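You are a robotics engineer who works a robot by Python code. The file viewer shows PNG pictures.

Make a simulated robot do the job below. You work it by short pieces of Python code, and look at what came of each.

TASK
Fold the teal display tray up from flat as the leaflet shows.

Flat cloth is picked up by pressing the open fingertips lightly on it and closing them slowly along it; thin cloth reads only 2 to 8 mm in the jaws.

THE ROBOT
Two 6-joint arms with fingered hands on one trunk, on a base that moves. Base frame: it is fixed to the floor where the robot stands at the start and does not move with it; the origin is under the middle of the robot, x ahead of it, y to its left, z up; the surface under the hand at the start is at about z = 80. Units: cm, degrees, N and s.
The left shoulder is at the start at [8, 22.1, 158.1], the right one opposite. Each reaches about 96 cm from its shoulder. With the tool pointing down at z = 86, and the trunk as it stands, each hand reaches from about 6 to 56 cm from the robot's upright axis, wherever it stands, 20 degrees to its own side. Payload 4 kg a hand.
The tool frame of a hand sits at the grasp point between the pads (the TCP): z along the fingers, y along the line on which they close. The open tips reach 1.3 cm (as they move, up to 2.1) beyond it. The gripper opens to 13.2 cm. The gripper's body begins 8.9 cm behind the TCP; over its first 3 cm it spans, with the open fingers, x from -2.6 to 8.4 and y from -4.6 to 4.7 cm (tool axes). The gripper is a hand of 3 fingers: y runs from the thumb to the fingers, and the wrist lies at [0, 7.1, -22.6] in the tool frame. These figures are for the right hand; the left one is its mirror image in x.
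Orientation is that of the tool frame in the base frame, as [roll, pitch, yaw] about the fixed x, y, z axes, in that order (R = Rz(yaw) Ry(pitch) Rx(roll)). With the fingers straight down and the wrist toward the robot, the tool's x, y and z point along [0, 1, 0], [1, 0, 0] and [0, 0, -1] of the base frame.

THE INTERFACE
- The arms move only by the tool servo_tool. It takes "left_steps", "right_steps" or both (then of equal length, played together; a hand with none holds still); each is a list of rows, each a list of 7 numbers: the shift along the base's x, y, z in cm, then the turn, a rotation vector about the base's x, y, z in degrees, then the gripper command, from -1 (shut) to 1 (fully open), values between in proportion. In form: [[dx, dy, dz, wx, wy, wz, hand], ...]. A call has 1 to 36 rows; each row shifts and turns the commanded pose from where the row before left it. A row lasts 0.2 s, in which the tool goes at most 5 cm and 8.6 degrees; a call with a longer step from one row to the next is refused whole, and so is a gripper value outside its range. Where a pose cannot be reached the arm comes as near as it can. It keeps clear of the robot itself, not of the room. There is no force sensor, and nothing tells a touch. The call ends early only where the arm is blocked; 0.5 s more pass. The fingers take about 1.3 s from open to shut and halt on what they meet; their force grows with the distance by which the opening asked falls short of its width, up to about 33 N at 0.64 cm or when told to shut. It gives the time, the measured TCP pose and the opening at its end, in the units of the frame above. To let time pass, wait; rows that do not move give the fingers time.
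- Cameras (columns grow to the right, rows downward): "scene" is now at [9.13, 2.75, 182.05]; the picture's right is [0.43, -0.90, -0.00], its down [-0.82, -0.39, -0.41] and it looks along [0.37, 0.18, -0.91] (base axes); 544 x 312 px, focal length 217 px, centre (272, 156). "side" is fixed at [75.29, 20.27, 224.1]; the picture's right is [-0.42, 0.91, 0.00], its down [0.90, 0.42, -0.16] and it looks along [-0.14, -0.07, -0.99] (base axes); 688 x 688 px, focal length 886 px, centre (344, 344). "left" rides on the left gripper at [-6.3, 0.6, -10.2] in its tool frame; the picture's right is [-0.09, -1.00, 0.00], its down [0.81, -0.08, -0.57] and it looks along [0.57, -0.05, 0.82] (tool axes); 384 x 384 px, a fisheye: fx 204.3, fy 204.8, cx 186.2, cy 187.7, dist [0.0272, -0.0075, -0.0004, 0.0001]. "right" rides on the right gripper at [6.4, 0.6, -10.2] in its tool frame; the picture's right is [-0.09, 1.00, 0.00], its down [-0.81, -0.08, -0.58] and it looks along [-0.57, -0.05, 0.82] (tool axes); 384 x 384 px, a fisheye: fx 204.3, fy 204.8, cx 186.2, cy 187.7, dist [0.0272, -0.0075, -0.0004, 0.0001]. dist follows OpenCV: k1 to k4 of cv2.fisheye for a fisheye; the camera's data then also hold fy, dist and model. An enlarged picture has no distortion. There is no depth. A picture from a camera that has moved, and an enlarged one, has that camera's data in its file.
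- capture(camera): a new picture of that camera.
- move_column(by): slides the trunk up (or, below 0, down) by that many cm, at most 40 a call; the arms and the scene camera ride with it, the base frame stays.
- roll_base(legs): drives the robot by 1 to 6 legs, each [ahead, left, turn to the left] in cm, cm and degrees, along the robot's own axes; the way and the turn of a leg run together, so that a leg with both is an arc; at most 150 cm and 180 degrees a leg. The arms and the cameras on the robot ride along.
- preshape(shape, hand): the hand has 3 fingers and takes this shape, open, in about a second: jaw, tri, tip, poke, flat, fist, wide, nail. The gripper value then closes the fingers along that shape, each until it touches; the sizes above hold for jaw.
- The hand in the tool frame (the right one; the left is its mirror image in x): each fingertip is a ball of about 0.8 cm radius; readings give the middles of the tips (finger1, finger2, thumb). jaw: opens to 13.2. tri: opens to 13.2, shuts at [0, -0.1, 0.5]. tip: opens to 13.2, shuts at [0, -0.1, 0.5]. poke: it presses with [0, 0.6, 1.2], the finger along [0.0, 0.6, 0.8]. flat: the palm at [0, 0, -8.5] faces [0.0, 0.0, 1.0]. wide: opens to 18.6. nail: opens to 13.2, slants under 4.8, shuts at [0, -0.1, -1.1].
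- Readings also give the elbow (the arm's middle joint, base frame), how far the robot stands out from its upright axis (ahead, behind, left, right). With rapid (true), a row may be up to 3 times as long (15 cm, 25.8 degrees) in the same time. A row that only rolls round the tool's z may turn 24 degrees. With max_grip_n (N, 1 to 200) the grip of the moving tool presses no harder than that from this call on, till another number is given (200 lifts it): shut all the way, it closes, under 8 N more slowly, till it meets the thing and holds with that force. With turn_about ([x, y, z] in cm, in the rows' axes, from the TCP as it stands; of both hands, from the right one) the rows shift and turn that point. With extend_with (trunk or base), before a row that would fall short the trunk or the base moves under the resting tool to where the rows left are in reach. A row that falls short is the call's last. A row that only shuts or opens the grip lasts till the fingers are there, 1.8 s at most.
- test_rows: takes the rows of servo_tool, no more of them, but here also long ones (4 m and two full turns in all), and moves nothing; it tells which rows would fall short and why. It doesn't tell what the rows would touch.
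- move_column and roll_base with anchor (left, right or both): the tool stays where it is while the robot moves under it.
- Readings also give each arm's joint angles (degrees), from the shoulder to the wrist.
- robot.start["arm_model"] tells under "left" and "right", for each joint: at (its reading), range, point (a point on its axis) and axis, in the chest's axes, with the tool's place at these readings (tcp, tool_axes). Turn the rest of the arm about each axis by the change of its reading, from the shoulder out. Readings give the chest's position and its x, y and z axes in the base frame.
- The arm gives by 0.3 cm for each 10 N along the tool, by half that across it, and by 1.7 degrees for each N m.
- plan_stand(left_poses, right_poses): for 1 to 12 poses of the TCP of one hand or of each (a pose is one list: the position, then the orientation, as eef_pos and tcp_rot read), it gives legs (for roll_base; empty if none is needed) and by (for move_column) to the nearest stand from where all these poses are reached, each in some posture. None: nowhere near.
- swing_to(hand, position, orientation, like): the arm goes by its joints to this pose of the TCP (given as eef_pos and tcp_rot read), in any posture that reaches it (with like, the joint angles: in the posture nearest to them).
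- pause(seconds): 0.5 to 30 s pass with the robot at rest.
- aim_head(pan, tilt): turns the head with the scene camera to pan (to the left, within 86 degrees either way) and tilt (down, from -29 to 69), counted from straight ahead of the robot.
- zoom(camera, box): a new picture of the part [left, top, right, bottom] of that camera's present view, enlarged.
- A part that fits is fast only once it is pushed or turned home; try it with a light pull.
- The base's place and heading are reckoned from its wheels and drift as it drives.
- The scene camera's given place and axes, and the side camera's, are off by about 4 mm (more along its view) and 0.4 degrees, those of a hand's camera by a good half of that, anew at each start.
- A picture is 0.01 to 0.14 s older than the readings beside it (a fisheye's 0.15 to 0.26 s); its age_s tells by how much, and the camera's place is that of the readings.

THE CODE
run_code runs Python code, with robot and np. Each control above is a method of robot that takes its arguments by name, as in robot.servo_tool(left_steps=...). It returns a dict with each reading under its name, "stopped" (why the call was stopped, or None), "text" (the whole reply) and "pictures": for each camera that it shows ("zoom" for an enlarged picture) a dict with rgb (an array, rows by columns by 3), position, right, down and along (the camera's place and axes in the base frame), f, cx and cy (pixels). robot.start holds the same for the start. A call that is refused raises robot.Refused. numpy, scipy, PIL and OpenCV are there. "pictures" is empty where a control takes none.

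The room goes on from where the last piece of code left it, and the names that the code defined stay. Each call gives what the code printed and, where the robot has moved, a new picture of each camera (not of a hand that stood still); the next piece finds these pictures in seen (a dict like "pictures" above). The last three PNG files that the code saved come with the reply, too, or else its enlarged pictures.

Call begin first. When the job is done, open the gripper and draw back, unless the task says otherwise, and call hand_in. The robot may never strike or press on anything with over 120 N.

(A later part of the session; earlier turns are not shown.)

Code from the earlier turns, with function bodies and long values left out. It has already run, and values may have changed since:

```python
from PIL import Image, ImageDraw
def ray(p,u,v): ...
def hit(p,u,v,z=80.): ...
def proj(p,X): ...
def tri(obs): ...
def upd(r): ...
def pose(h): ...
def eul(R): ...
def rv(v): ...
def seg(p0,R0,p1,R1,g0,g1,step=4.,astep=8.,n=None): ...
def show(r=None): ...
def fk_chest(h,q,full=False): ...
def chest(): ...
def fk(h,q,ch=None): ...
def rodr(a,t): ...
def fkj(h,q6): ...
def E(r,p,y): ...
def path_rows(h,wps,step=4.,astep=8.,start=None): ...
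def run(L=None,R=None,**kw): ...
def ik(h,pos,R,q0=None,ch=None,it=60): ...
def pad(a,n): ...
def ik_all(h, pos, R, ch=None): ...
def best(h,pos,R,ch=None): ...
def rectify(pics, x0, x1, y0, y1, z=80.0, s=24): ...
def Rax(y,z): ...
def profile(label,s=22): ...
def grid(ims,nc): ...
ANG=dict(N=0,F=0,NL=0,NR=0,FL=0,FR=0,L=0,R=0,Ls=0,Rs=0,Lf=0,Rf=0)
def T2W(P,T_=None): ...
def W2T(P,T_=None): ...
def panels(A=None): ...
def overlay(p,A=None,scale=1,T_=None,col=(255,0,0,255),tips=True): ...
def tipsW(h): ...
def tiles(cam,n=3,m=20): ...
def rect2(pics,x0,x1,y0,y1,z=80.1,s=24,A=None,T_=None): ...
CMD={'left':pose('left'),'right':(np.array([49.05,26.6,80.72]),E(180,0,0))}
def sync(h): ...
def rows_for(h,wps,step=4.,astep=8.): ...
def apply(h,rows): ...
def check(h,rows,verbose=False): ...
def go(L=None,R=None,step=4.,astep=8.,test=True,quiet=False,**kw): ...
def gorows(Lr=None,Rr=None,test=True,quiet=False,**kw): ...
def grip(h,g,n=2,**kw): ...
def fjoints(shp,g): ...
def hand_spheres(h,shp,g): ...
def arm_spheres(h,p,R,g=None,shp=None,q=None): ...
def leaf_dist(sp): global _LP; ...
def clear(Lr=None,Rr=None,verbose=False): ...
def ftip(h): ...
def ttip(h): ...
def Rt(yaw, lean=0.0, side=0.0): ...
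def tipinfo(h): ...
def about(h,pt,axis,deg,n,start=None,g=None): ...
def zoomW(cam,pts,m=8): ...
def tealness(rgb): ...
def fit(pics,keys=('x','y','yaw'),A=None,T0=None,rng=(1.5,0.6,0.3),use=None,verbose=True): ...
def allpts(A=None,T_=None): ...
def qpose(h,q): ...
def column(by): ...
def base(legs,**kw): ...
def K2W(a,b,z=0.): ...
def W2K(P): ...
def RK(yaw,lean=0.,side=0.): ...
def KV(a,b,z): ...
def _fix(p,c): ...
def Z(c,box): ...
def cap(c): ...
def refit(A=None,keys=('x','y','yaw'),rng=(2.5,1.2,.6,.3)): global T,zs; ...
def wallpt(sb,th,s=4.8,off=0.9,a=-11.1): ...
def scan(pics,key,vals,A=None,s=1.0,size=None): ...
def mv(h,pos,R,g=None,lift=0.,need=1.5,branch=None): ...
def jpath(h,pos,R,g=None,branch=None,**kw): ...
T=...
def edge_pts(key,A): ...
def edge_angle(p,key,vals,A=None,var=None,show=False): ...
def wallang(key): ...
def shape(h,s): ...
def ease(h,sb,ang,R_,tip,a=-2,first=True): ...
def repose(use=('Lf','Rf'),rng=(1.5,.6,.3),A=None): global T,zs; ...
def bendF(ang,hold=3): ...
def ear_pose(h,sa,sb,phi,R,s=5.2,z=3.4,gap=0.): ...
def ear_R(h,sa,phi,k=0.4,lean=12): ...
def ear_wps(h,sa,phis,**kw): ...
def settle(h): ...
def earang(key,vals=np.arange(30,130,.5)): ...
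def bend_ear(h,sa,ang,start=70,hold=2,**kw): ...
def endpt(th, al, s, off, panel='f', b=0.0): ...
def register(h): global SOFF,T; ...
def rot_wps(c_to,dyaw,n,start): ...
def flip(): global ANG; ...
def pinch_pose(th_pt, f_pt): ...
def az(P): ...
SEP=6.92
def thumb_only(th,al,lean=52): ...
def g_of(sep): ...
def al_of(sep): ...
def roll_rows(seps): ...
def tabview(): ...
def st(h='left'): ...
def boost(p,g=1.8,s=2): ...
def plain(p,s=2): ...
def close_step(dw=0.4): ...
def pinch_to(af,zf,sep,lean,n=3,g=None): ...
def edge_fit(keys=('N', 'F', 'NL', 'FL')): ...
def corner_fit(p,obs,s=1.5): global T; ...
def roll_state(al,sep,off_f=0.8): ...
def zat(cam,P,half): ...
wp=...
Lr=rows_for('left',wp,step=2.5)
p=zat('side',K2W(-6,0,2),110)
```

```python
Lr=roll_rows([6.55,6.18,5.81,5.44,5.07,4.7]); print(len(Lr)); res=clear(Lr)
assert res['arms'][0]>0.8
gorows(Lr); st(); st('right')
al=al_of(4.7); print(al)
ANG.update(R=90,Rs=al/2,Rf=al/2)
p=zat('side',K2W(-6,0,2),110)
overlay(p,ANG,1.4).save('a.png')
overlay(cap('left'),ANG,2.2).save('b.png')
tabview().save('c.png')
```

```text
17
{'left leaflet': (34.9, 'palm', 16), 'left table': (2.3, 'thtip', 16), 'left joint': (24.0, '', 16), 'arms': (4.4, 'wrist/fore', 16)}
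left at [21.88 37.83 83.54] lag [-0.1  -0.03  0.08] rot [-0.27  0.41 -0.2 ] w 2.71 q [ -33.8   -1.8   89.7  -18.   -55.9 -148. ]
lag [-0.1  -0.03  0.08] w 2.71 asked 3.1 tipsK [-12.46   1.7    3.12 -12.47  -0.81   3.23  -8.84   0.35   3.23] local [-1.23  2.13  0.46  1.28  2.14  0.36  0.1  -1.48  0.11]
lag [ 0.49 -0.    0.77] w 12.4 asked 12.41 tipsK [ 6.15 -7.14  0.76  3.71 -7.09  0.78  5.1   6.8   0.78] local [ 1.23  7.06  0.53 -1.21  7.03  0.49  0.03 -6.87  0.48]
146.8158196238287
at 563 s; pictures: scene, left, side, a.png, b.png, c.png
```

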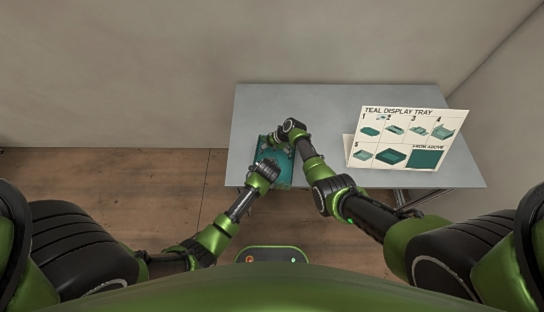

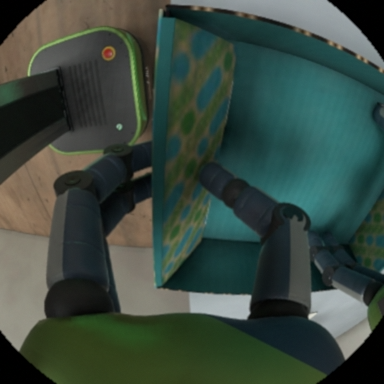

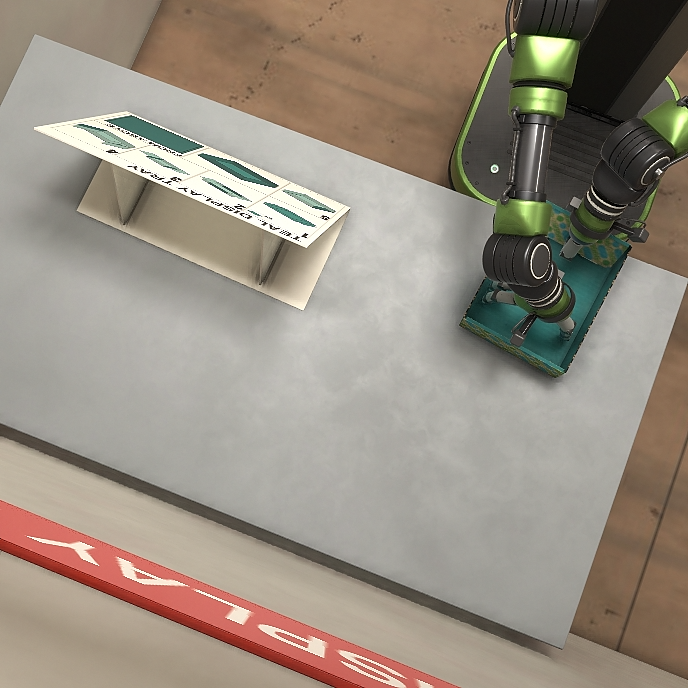

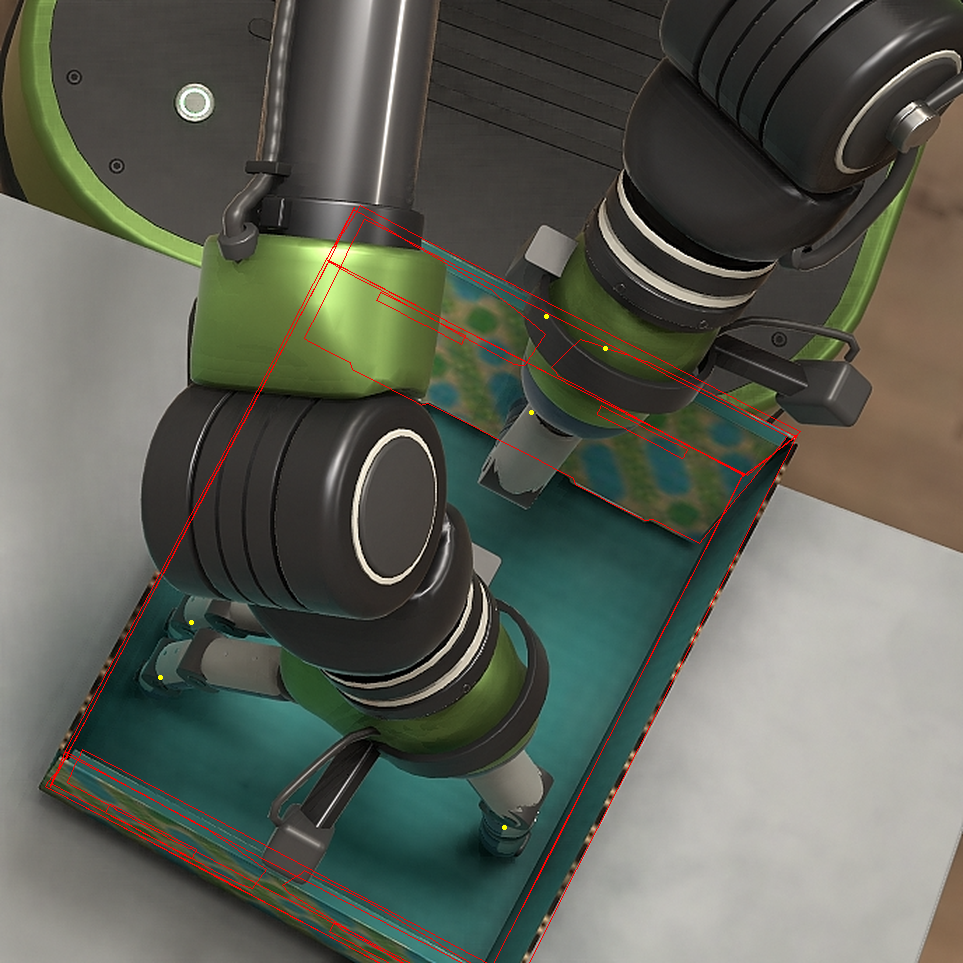

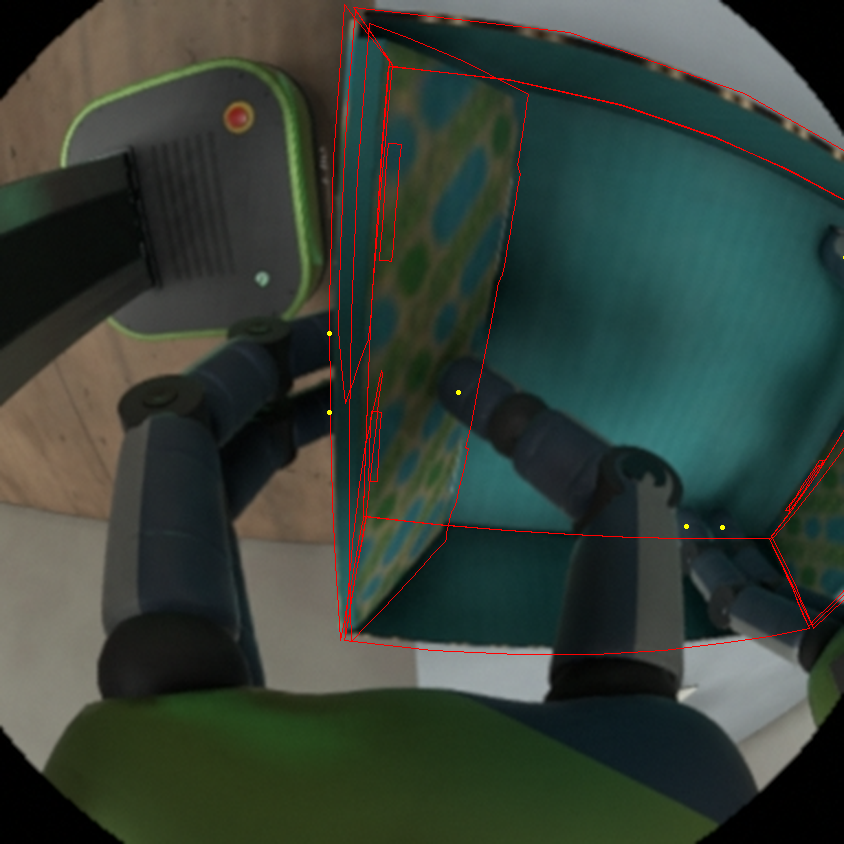

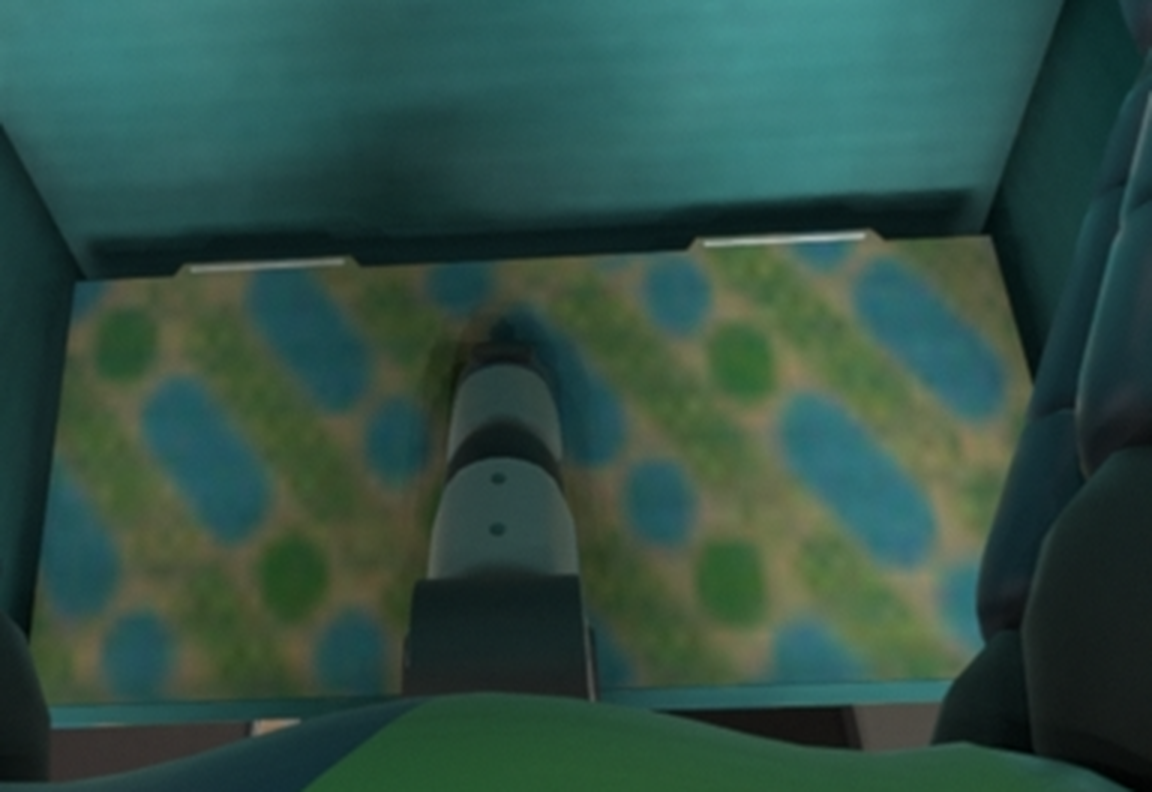

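```python
for sep in [4.7,4.3,3.9,3.5,3.1]:
    p,R,s,lean=roll_state(al_of(sep),sep); print(sep,round(al_of(sep),1),W2K(p),round(lean,1))
Lr=roll_rows([4.3]); clear(Lr); gorows(Lr,quiet=True); st()
Lr=roll_rows([3.9]); clear(Lr); gorows(Lr,quiet=True); st(); st('right')
plain(cap('left'),2.2).save('b.png')
tabview().save('c.png')
```

```text
4.7 146.8 [-10.21   0.5    3.36] -3.5
4.3 153.4 [-10.4   0.5   3. ] -6.0
3.9 158.3 [-10.59   0.5    2.86] -6.5
3.5 162.8 [-10.79   0.5    2.82] -6.3
3.1 167.7 [-10.99   0.5    2.79] -6.8
{'left leaflet': (34.7, 'palm', 1), 'left table': (1.9, 'thtip', 1), 'left joint': (22.8, '', 1), 'arms': (4.0, 'wrist/fore', 1)}
lag [0.12 0.09 0.07] w 2.82 asked 2.7 tipsK [-12.68   1.8    2.88 -12.68  -0.58   2.74  -8.82   0.48   2.8 ] local [-1.2   2.38  0.44  1.18  2.35  0.59  0.1  -1.48  0.11]
{'left leaflet': (34.7, 'palm', 1), 'left table': (1.8, 'thtip', 1), 'left joint': (22.8, '', 1), 'arms': (4.0, 'wrist/fore', 0)}
lag [0.12 0.07 0.09] w 2.15 asked 2.3 tipsK [-12.44   1.81   2.78 -12.4   -0.66   2.66  -9.34   0.51   2.8 ] local [-1.22  1.94  0.38  1.25  1.87  0.5   0.06 -1.15  0.03]
lag [ 0.49 -0.    0.76] w 12.4 asked 12.41 tipsK [ 6.15 -7.14  0.75  3.71 -7.09  0.77  5.1   6.8   0.77] local [ 1.23  7.06  0.53 -1.21  7.03  0.49  0.03 -6.87  0.48]
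at 565 s; pictures: scene, left, side, b.png, c.png
```

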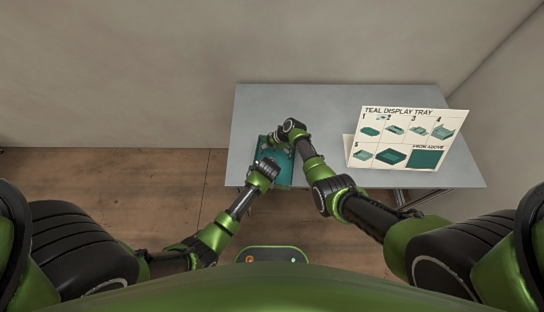

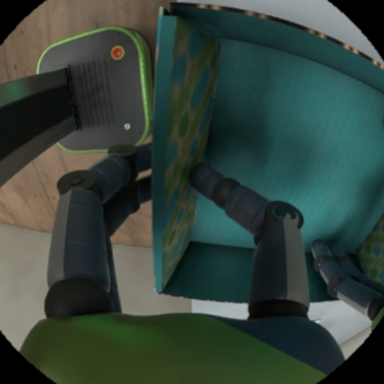

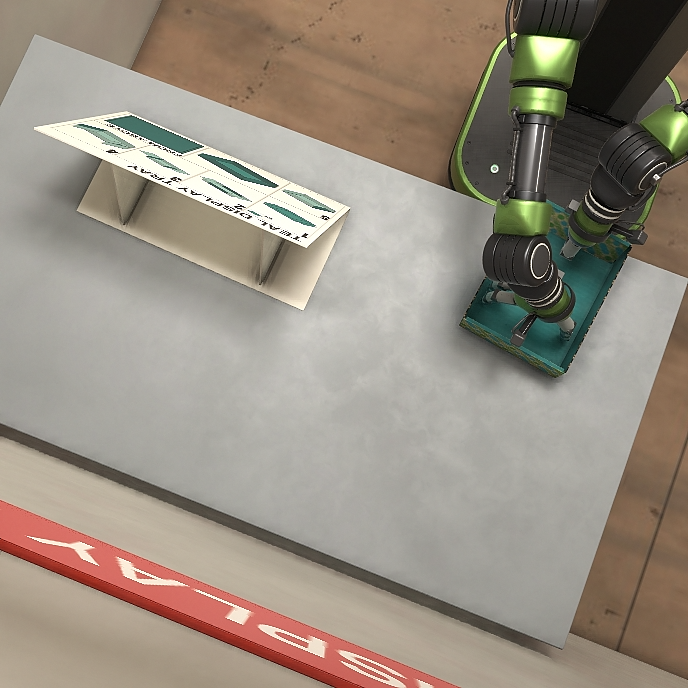

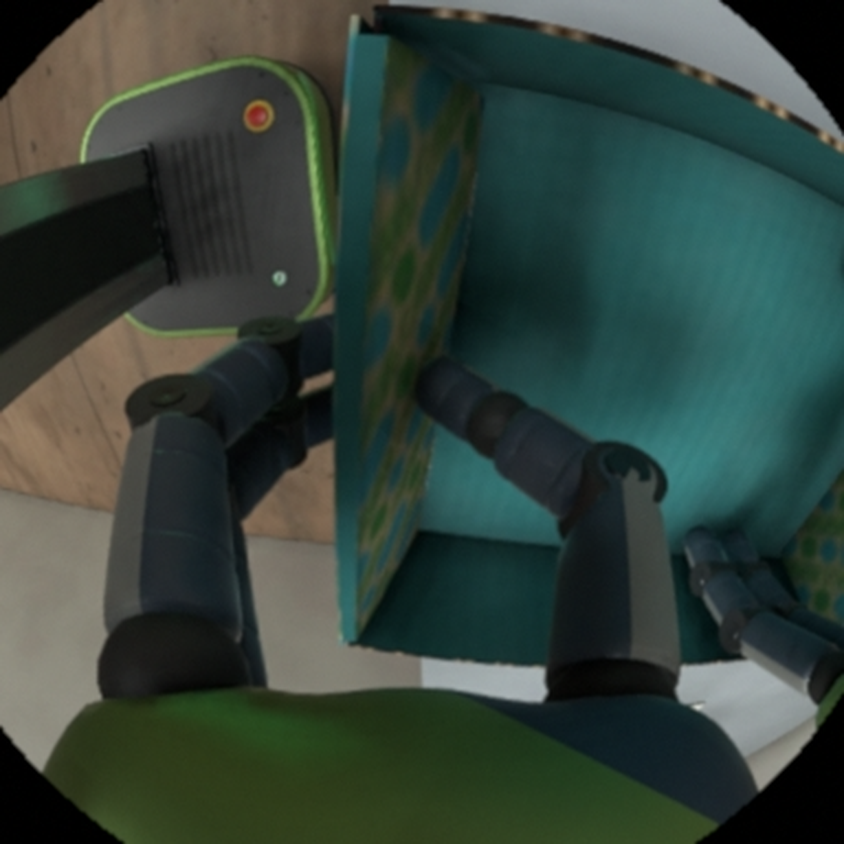

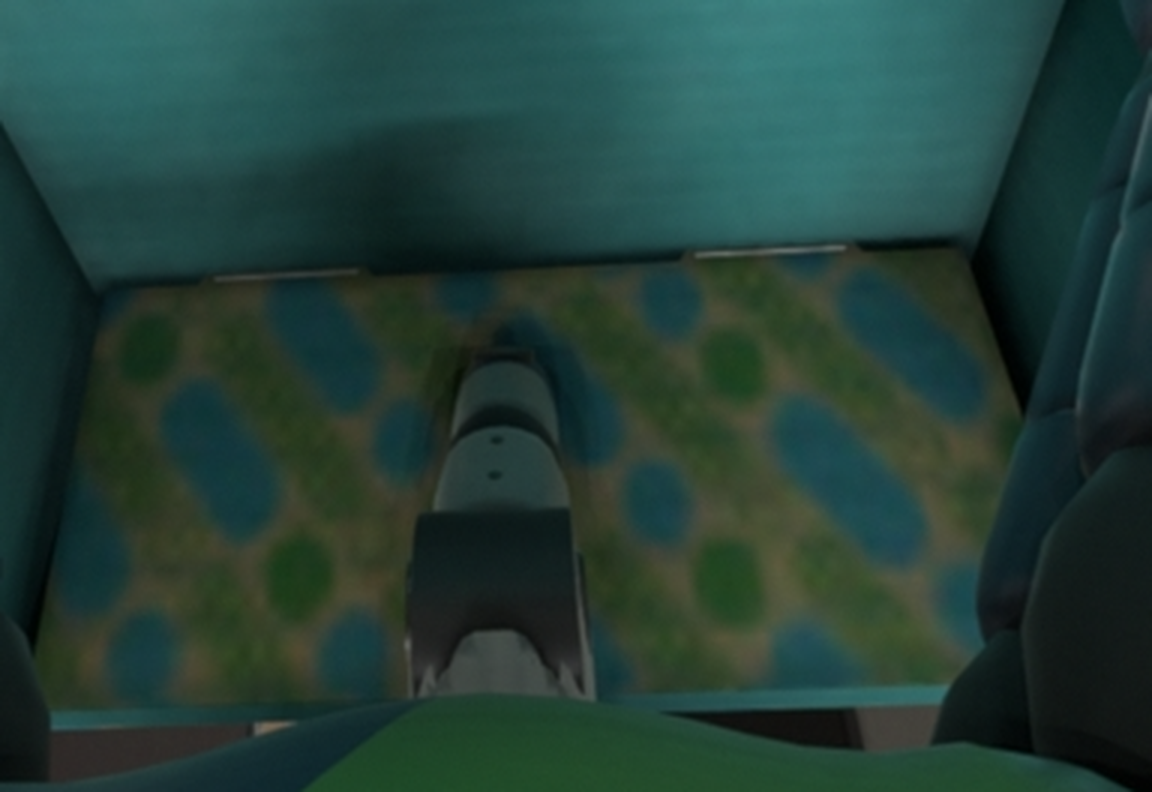

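```python
for s in (3.5,3.1):
    Lr=roll_rows([s]); gorows(Lr,quiet=True); st()
st('right')
plain(cap('left'),2.2).save('b.png')
tabview().save('c.png')
```

```text
lag [ 0.21 -0.01 -0.08] w 2.06 asked 1.9 tipsK [-12.55   1.73   2.56 -12.5   -0.74   2.45  -9.33   0.49   2.42] local [-1.22  1.94  0.38  1.25  1.87  0.5   0.01 -1.28  0.19]
lag [-0.    0.07 -0.08] w 1.48 asked 1.5 tipsK [-12.4    1.74   2.66 -12.41  -0.63   2.61 -10.49   0.62   2.68] local [-1.17  1.39  0.22  1.2   1.39  0.26 -0.05 -0.51 -0.03]
lag [ 0.49 -0.    0.76] w 12.4 asked 12.41 tipsK [ 6.15 -7.14  0.75  3.71 -7.09  0.77  5.1   6.8   0.77] local [ 1.23  7.06  0.53 -1.21  7.03  0.49  0.03 -6.87  0.48]
at 567 s; pictures: scene, left, side, b.png, c.png
```

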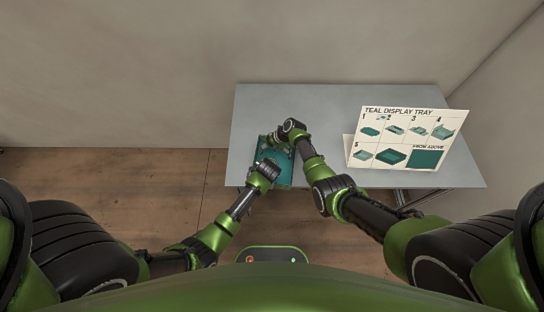

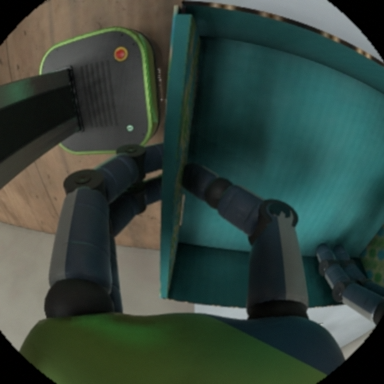

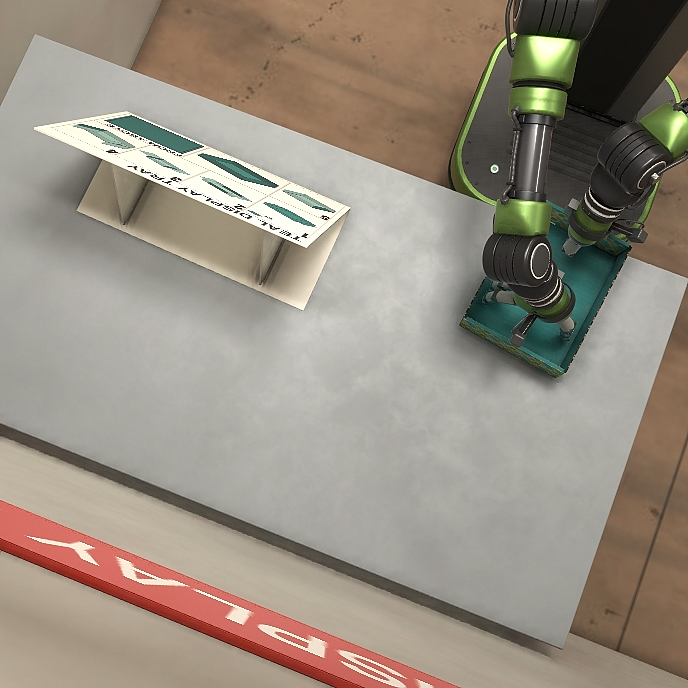

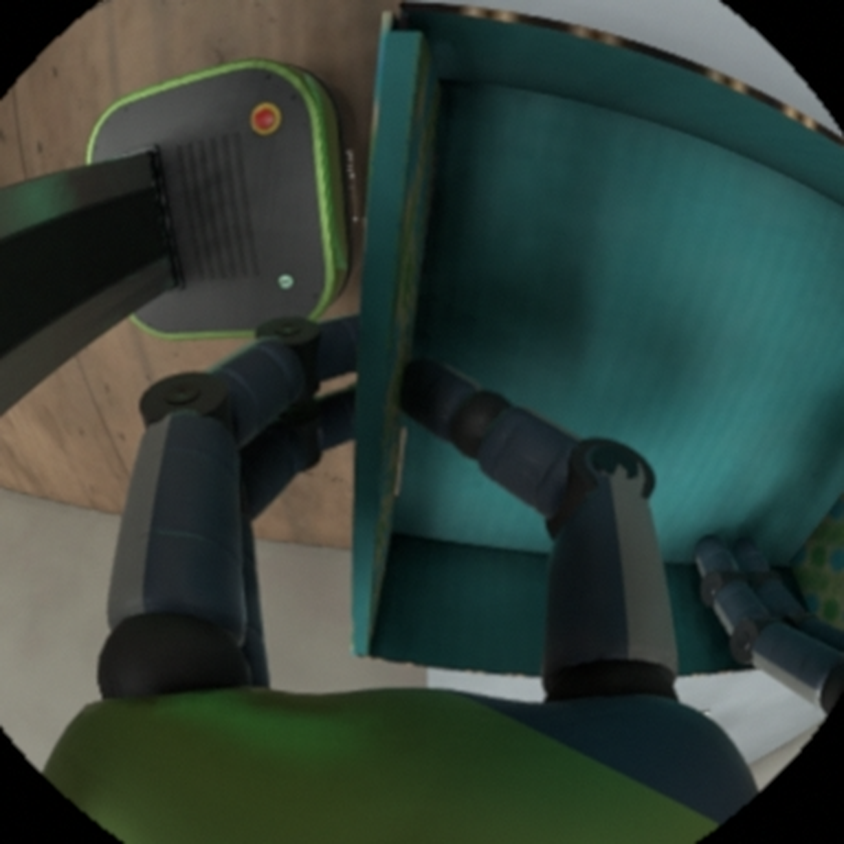

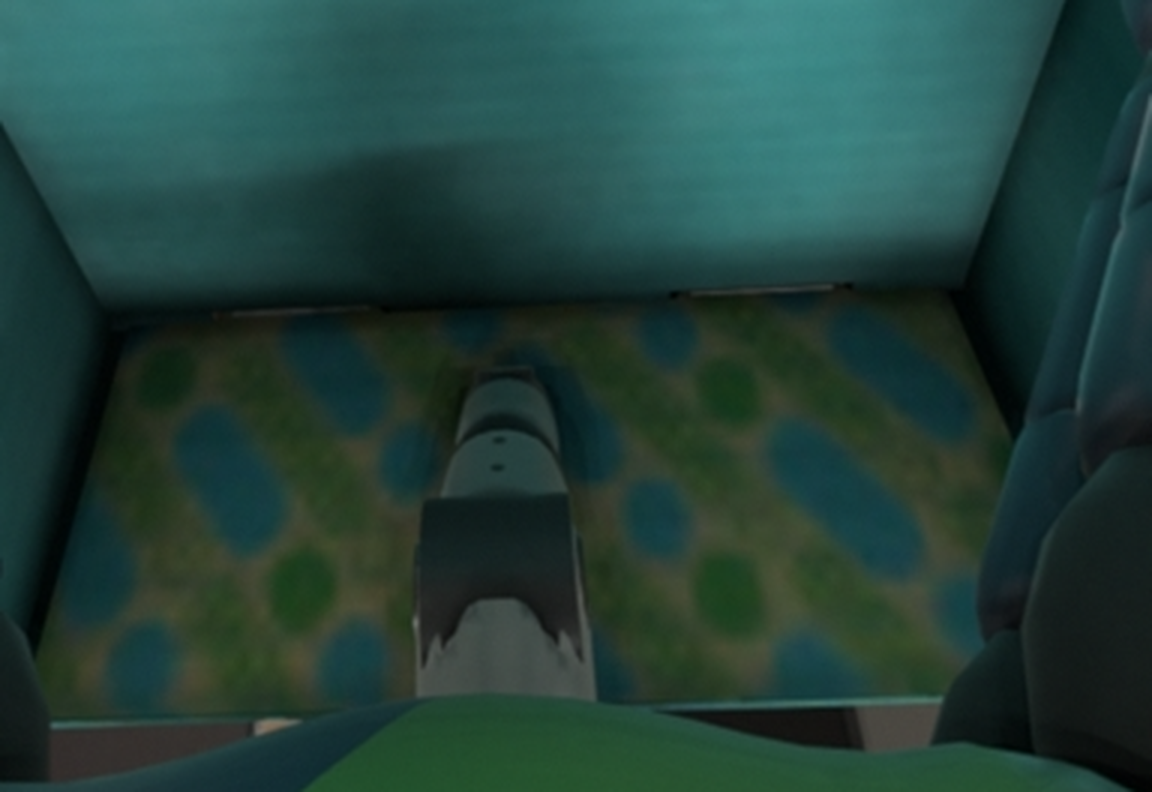

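```python
upd(robot.pause(seconds=0.5)); st()
a=plain(boost(zat('right',K2W(-11.0,5,0.3),30)),1.5); b=plain(boost(zat('right',K2W(-11.0,-5,0.3),30)),1.5)
im=Image.new('RGB',(a.size[0]*2,a.size[1])); im.paste(a,(0,0)); im.paste(b,(a.size[0],0)); im.save('a.png')
ANG.update(Rs=90,Rf=90)
overlay(boost(zat('left',K2W(-11.0,0,2),120)),ANG,2.4).save('b.png')
```

```text
lag [ 0.07  0.09 -0.06] w 1.46 asked 1.5 tipsK [-12.56   1.77   2.44 -12.66  -0.63   2.48  -9.8    0.62   2.22] local [-1.17  1.59  0.48  1.23  1.69  0.45 -0.03 -1.18  0.37]
at 568 s; pictures: scene, side, a.png, b.png
```

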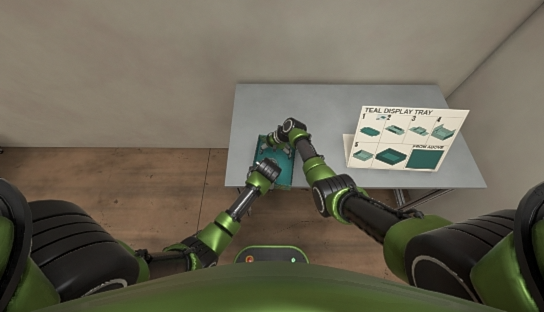

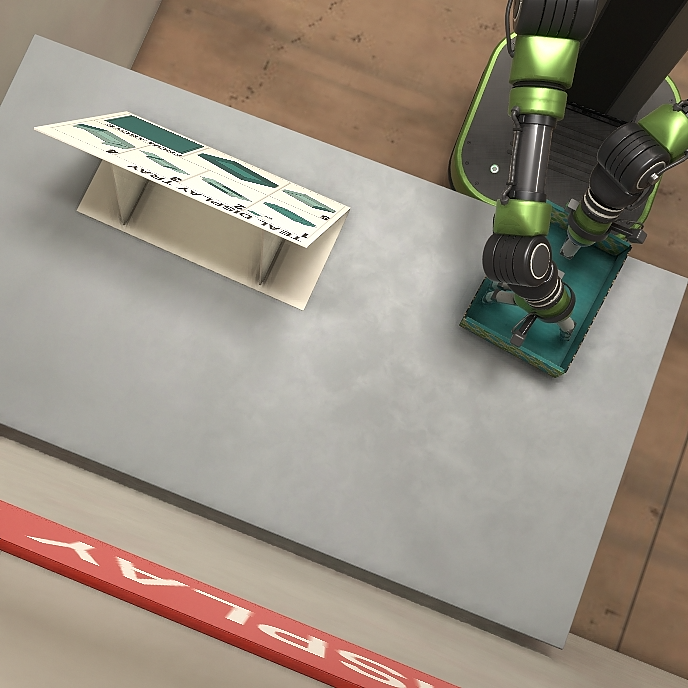

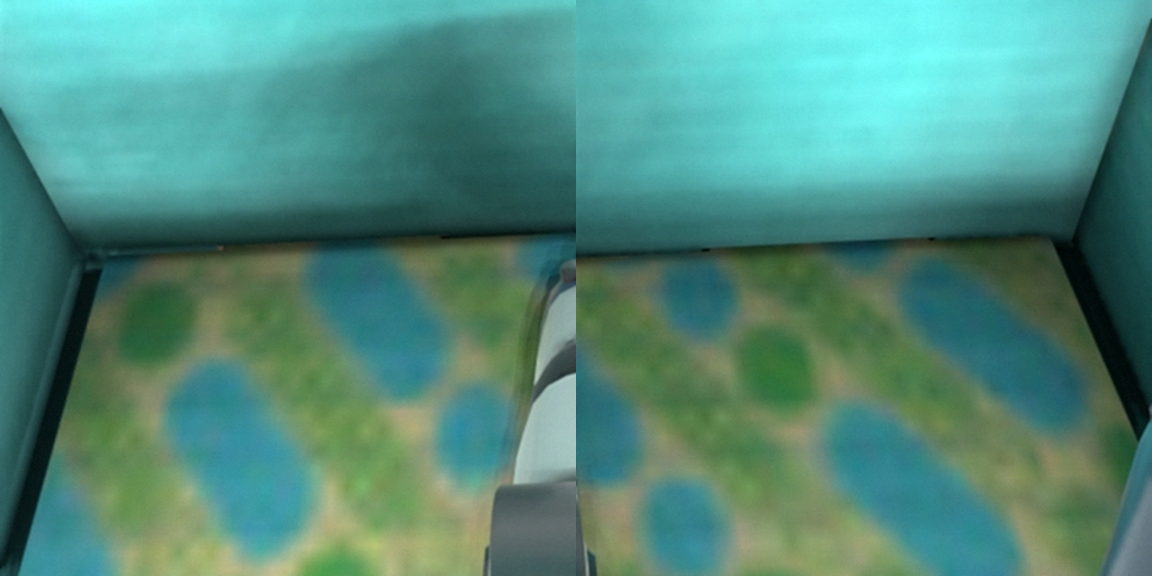

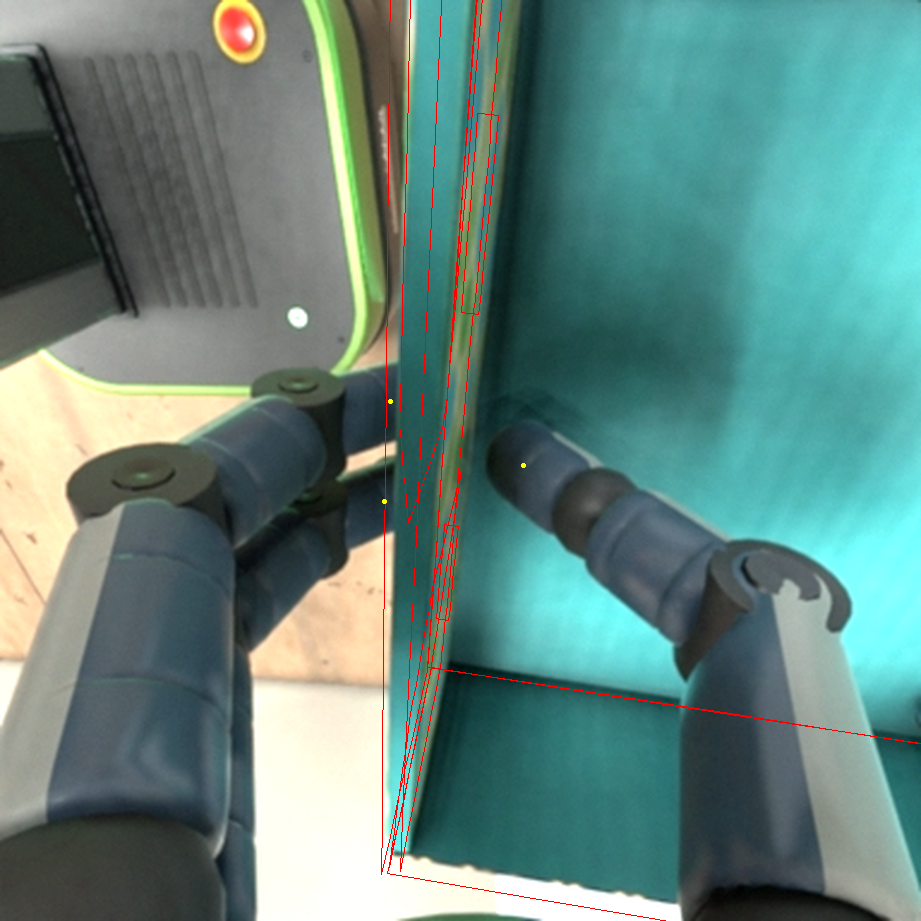

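```python
pinch_to(-13.4,2.6,4.8,-4,n=4)
p,R=CMD['left']
Lr=rows_for('left',[(p+[0,0,3.5],R),(p+[0,0,7.5],R)],step=2.0); clear(Lr); gorows(Lr)
Lr=rows_for('left',[(K2W(-24,17,12),RK(-90,30))],step=3.5); res=clear(Lr)
assert res['arms'][0]>1
gorows(Lr)
st('right')
tabview().save('c.png')
p=zat('side',K2W(-3,0,2),110)
plain(p,1.4).save('a.png')
```

```text
lag [ 0.16 -0.14 -0.02] w 3.29 asked 3.2 tipsK [-13.3    1.57   2.52 -13.31  -0.79   2.49  -8.39   0.33   2.2 ] local [-1.19  2.44  0.5   1.17  2.44  0.52  0.03 -2.48  0.46]
{'left leaflet': (35.4, 'palm', 0), 'left table': (3.5, 'thtip', 0), 'left joint': (20.6, '', 3), 'arms': (4.2, 'wrist/fore', 2)}
left at [21.18 37.94 90.5 ] lag [-0.01  0.03  0.04] rot [ 0.1  -0.01 -0.2 ] w 3.29 q [ -34.3   -3.3  102.9  -16.7  -67.5 -151.5]
{'left leaflet': (39.4, 'th1', 0), 'left table': (9.5, 'f1tip', 0), 'left joint': (-22.5, '', 6), 'arms': (7.9, 'wrist/fore', 0)}
left at [ 9.29 55.08 92.07] lag [ 0.04 -0.12 -0.03] rot [ 0.49 -0.23  0.1 ] w 3.29 q [  -8.4  -46.7  121.4  -15.3   -4.7 -164.8]
lag [0.48 0.02 0.76] w 12.41 asked 12.41 tipsK [ 6.16 -7.12  0.75  3.72 -7.07  0.77  5.08  6.82  0.77] local [ 1.23  7.06  0.53 -1.21  7.03  0.49  0.03 -6.87  0.48]
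at 573 s; pictures: scene, left, side, c.png, a.png
```

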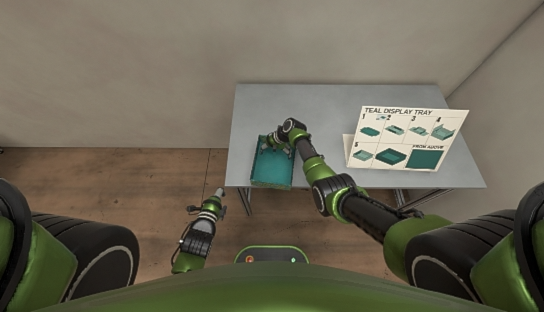

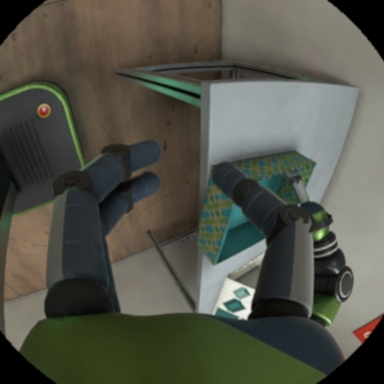

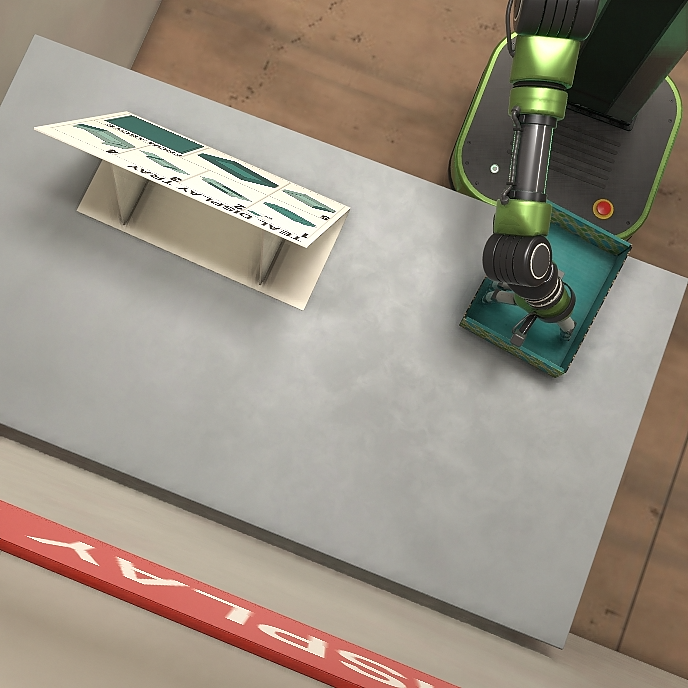

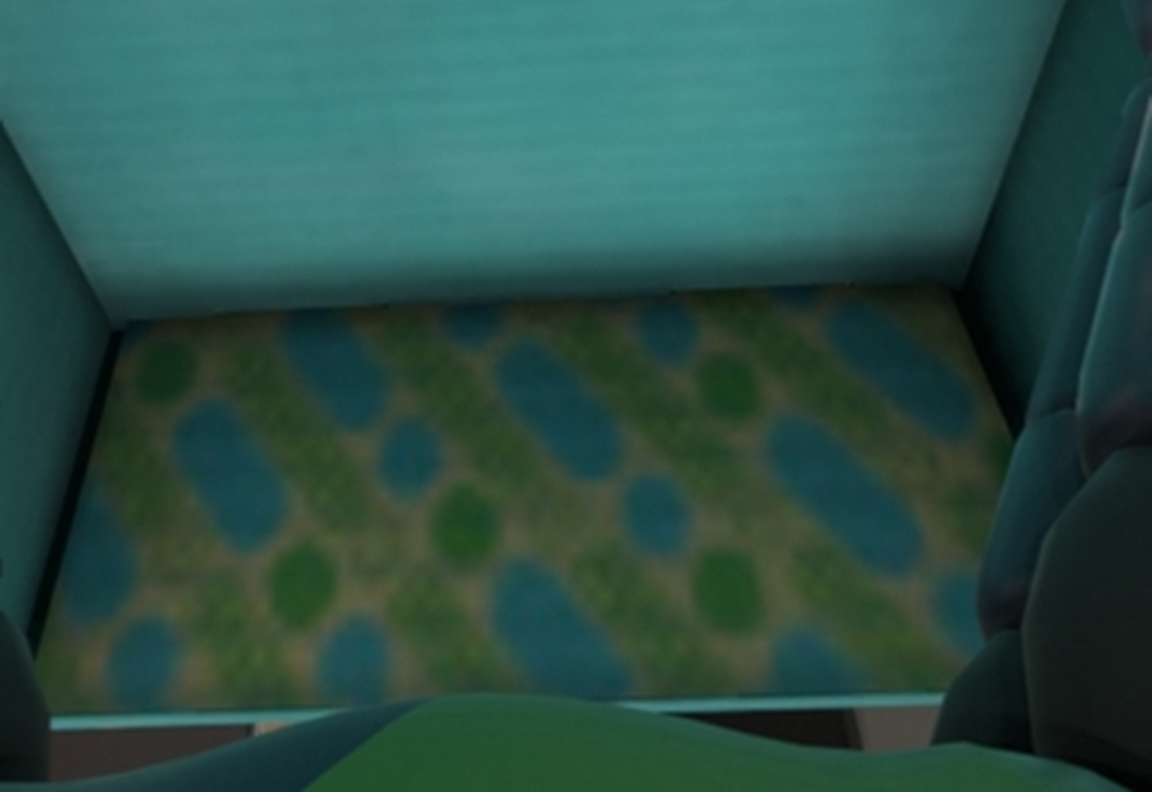

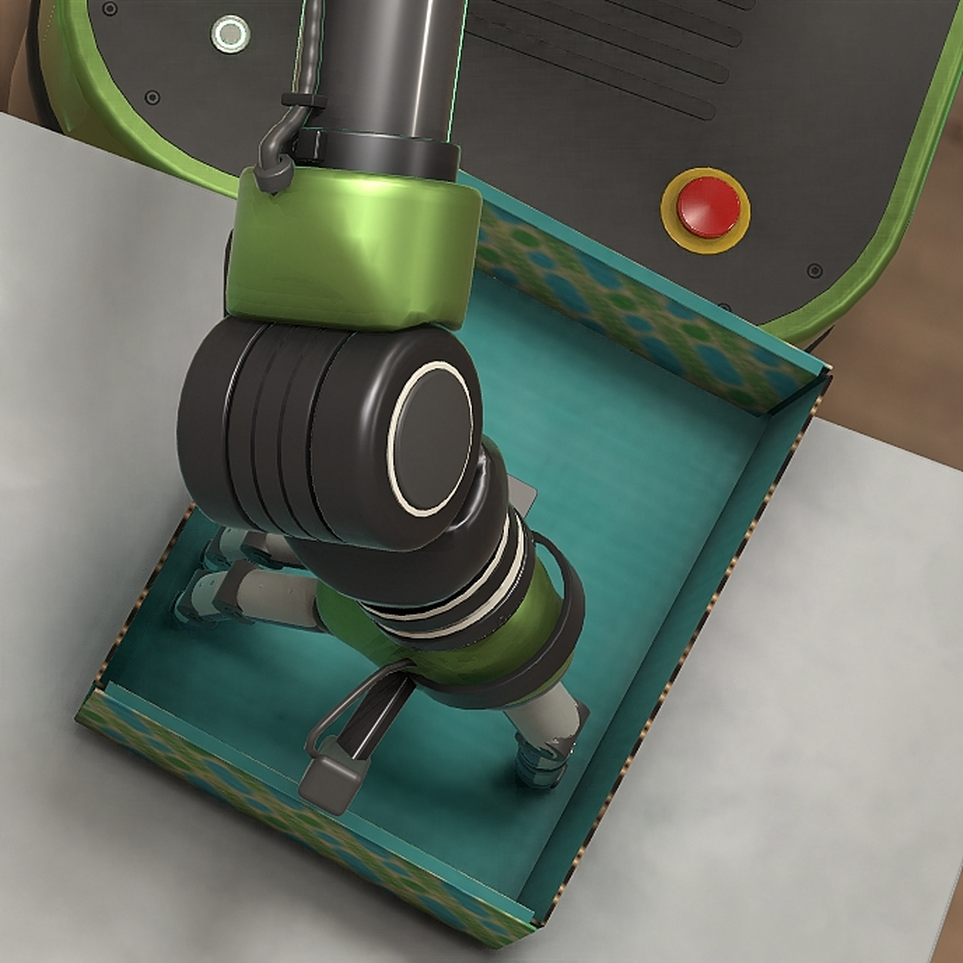

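```python
p,R=CMD['right']
Rr=rows_for('right',[(p+[0,0,2],None,None,2),(p+[0,0,11],None),(K2W(-2,-17,14),RK(0,8),0.0)]); res=clear(None,Rr)
assert res['right leaflet'][0]>4
gorows(None,Rr)
upd(robot.pause(seconds=2))
ANG.update(R=90,Rs=90,Rf=90)
zs=zoomW('side',allpts(),15); overlay(zs,scale=1.5).save('a.png'); plain(zs,1.5).save('b.png')
```

```text
{'right leaflet': (14.4, 'f12', 9), 'right table': (0.3, 'f1tip', 0), 'right joint': (17.4, '', 9), 'arms': (26.7, 'th1/palm', 2)}
right at [28.99 19.9  94.31] lag [-0.09  0.02  0.21] rot [-0.01 -0.1  -0.5 ] w 6.62 q [  7.8   4.   98.3  48.7 -98.   99.2]
at 578 s; pictures: scene, right, side, a.png, b.png
```

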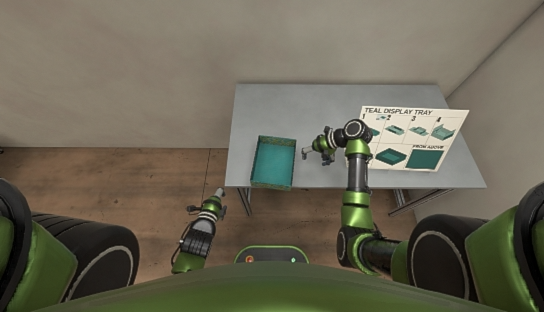

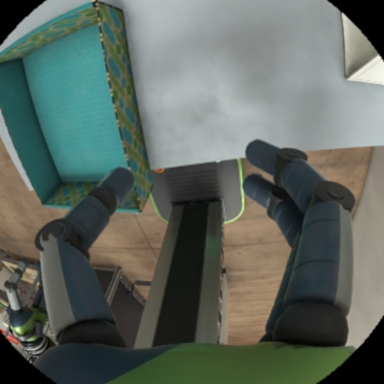

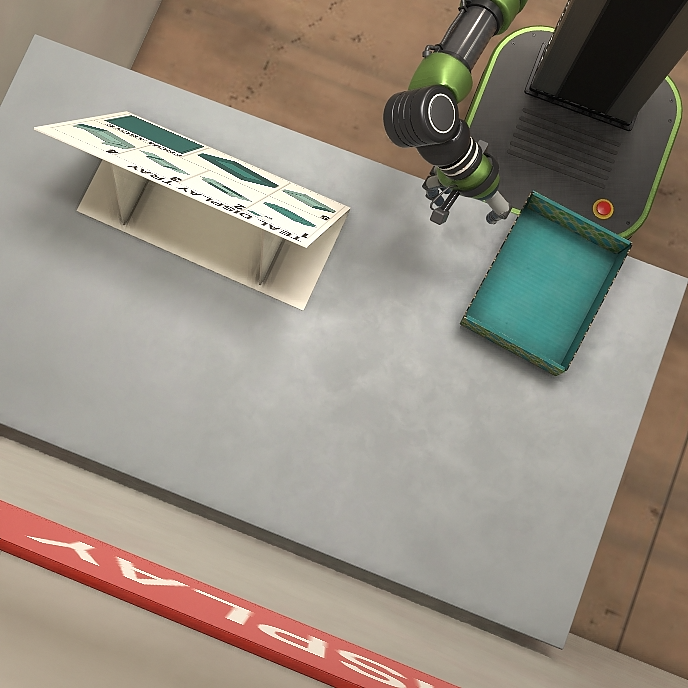

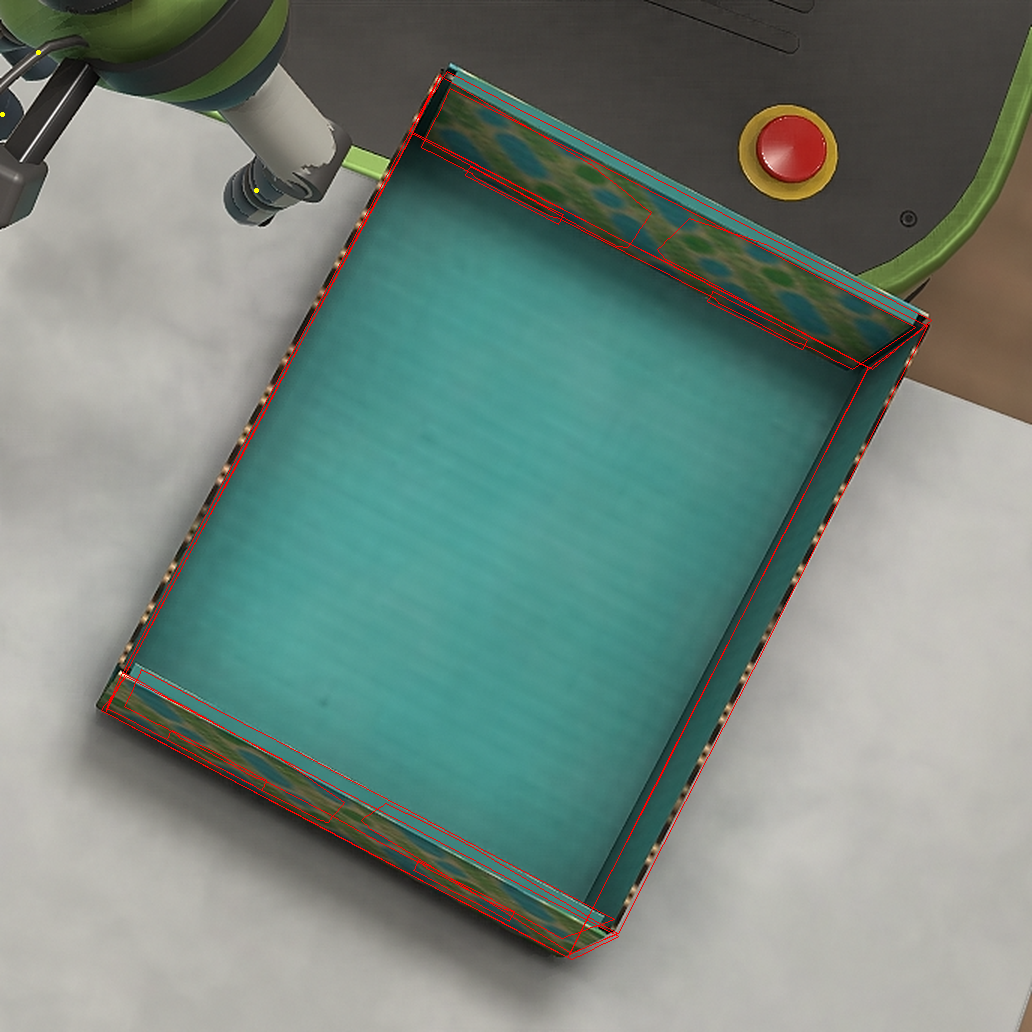

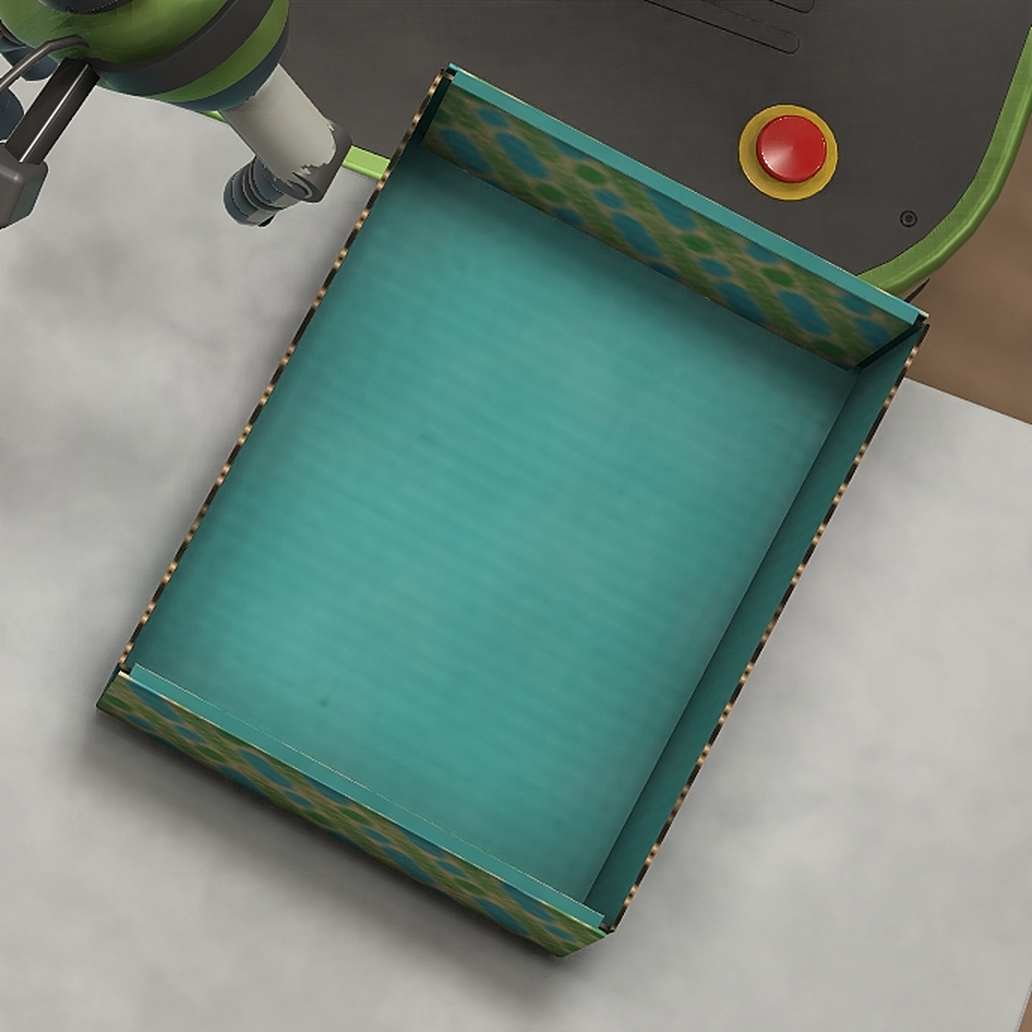

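```python
corner_fit(zs,[(('N',3),(927,323)),(('F',3),(441,72)),(('F',2),(120,668)),(('N',2),(613,931))])
Rr=rows_for('right',[(K2W(-10,9,13),RK(0),-0.3)]); res=clear(None,Rr)
assert res['arms'][0]>4
gorows(None,Rr)
base([[10,0,0]])
print(W2K(pose('right')[0]),pose('left')[0])
Rr=rows_for('right',[(K2W(0,9.0,11),RK(0)),(K2W(0,9.0,4.7),None)]); res=clear(None,Rr)
start=(K2W(0,9.0,4.95),RK(0)); DY=-0.25-T['yaw']
W=rot_wps([49.45,28.75],DY,24,start)
Rr=rows_for('right',[(K2W(0,9.0,11),RK(0)),start]+W); res=clear(None,Rr); print(len(Rr),robot.test_rows(right_steps=Rr[:36])['text'])
```

```text
{'c': array([32.1 , 36.62]), 'yaw': np.float64(-93.86491855075207), 'z': 80.1} [-0.2  0.7 -0.5 -0.3 -0.1 -0.6  0.8  0.2]
{'right leaflet': (18.0, 'f11', 0), 'right table': (11.9, 'f1tip', 6), 'right joint': (21.1, '', 0), 'arms': (10.5, 'th1/th0', 6)}
right at [22.51 46.1  93.16] lag [-0.22 -0.17  0.06] rot [ 0.1  -0.01 -0.04] w 4.51 q [-33.8   8.   93.5  29.9 -74.5 130.6]
base None [-12.17, 34.82, 4.1]
[-0.47 10.2  13.19] [19.35 55.81 92.06]
{'right leaflet': (32.2, 'fore', 2), 'right table': (3.6, 'f1tip', 2), 'right joint': (42.5, '', 0), 'arms': (10.3, 'th1/palm', 2)}
{'right leaflet': (20.2, 'wrist', 26), 'right table': (3.8, 'f1tip', 2), 'right joint': (-3.4, '', 26), 'arms': (10.3, 'th1/palm', 2)}
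27 right hand would fall short: row 24, 25, 26, 27 (row 24: joint 5 at its end (1 is at the shoulder); short by 0.9 cm and 3.0 degrees; the last pose is in reach with the trunk moved by 5.0 cm; with extend_with the robot looks for a place from which the rows are in reach)
right fingertips at the last pose, as now bent (base frame): [[43.8, 29.9, 84.3], [43.7, 27.5, 84.3], [37.4, 28.7, 84.6]]
at 582 s; pictures: scene, right, left, side
```

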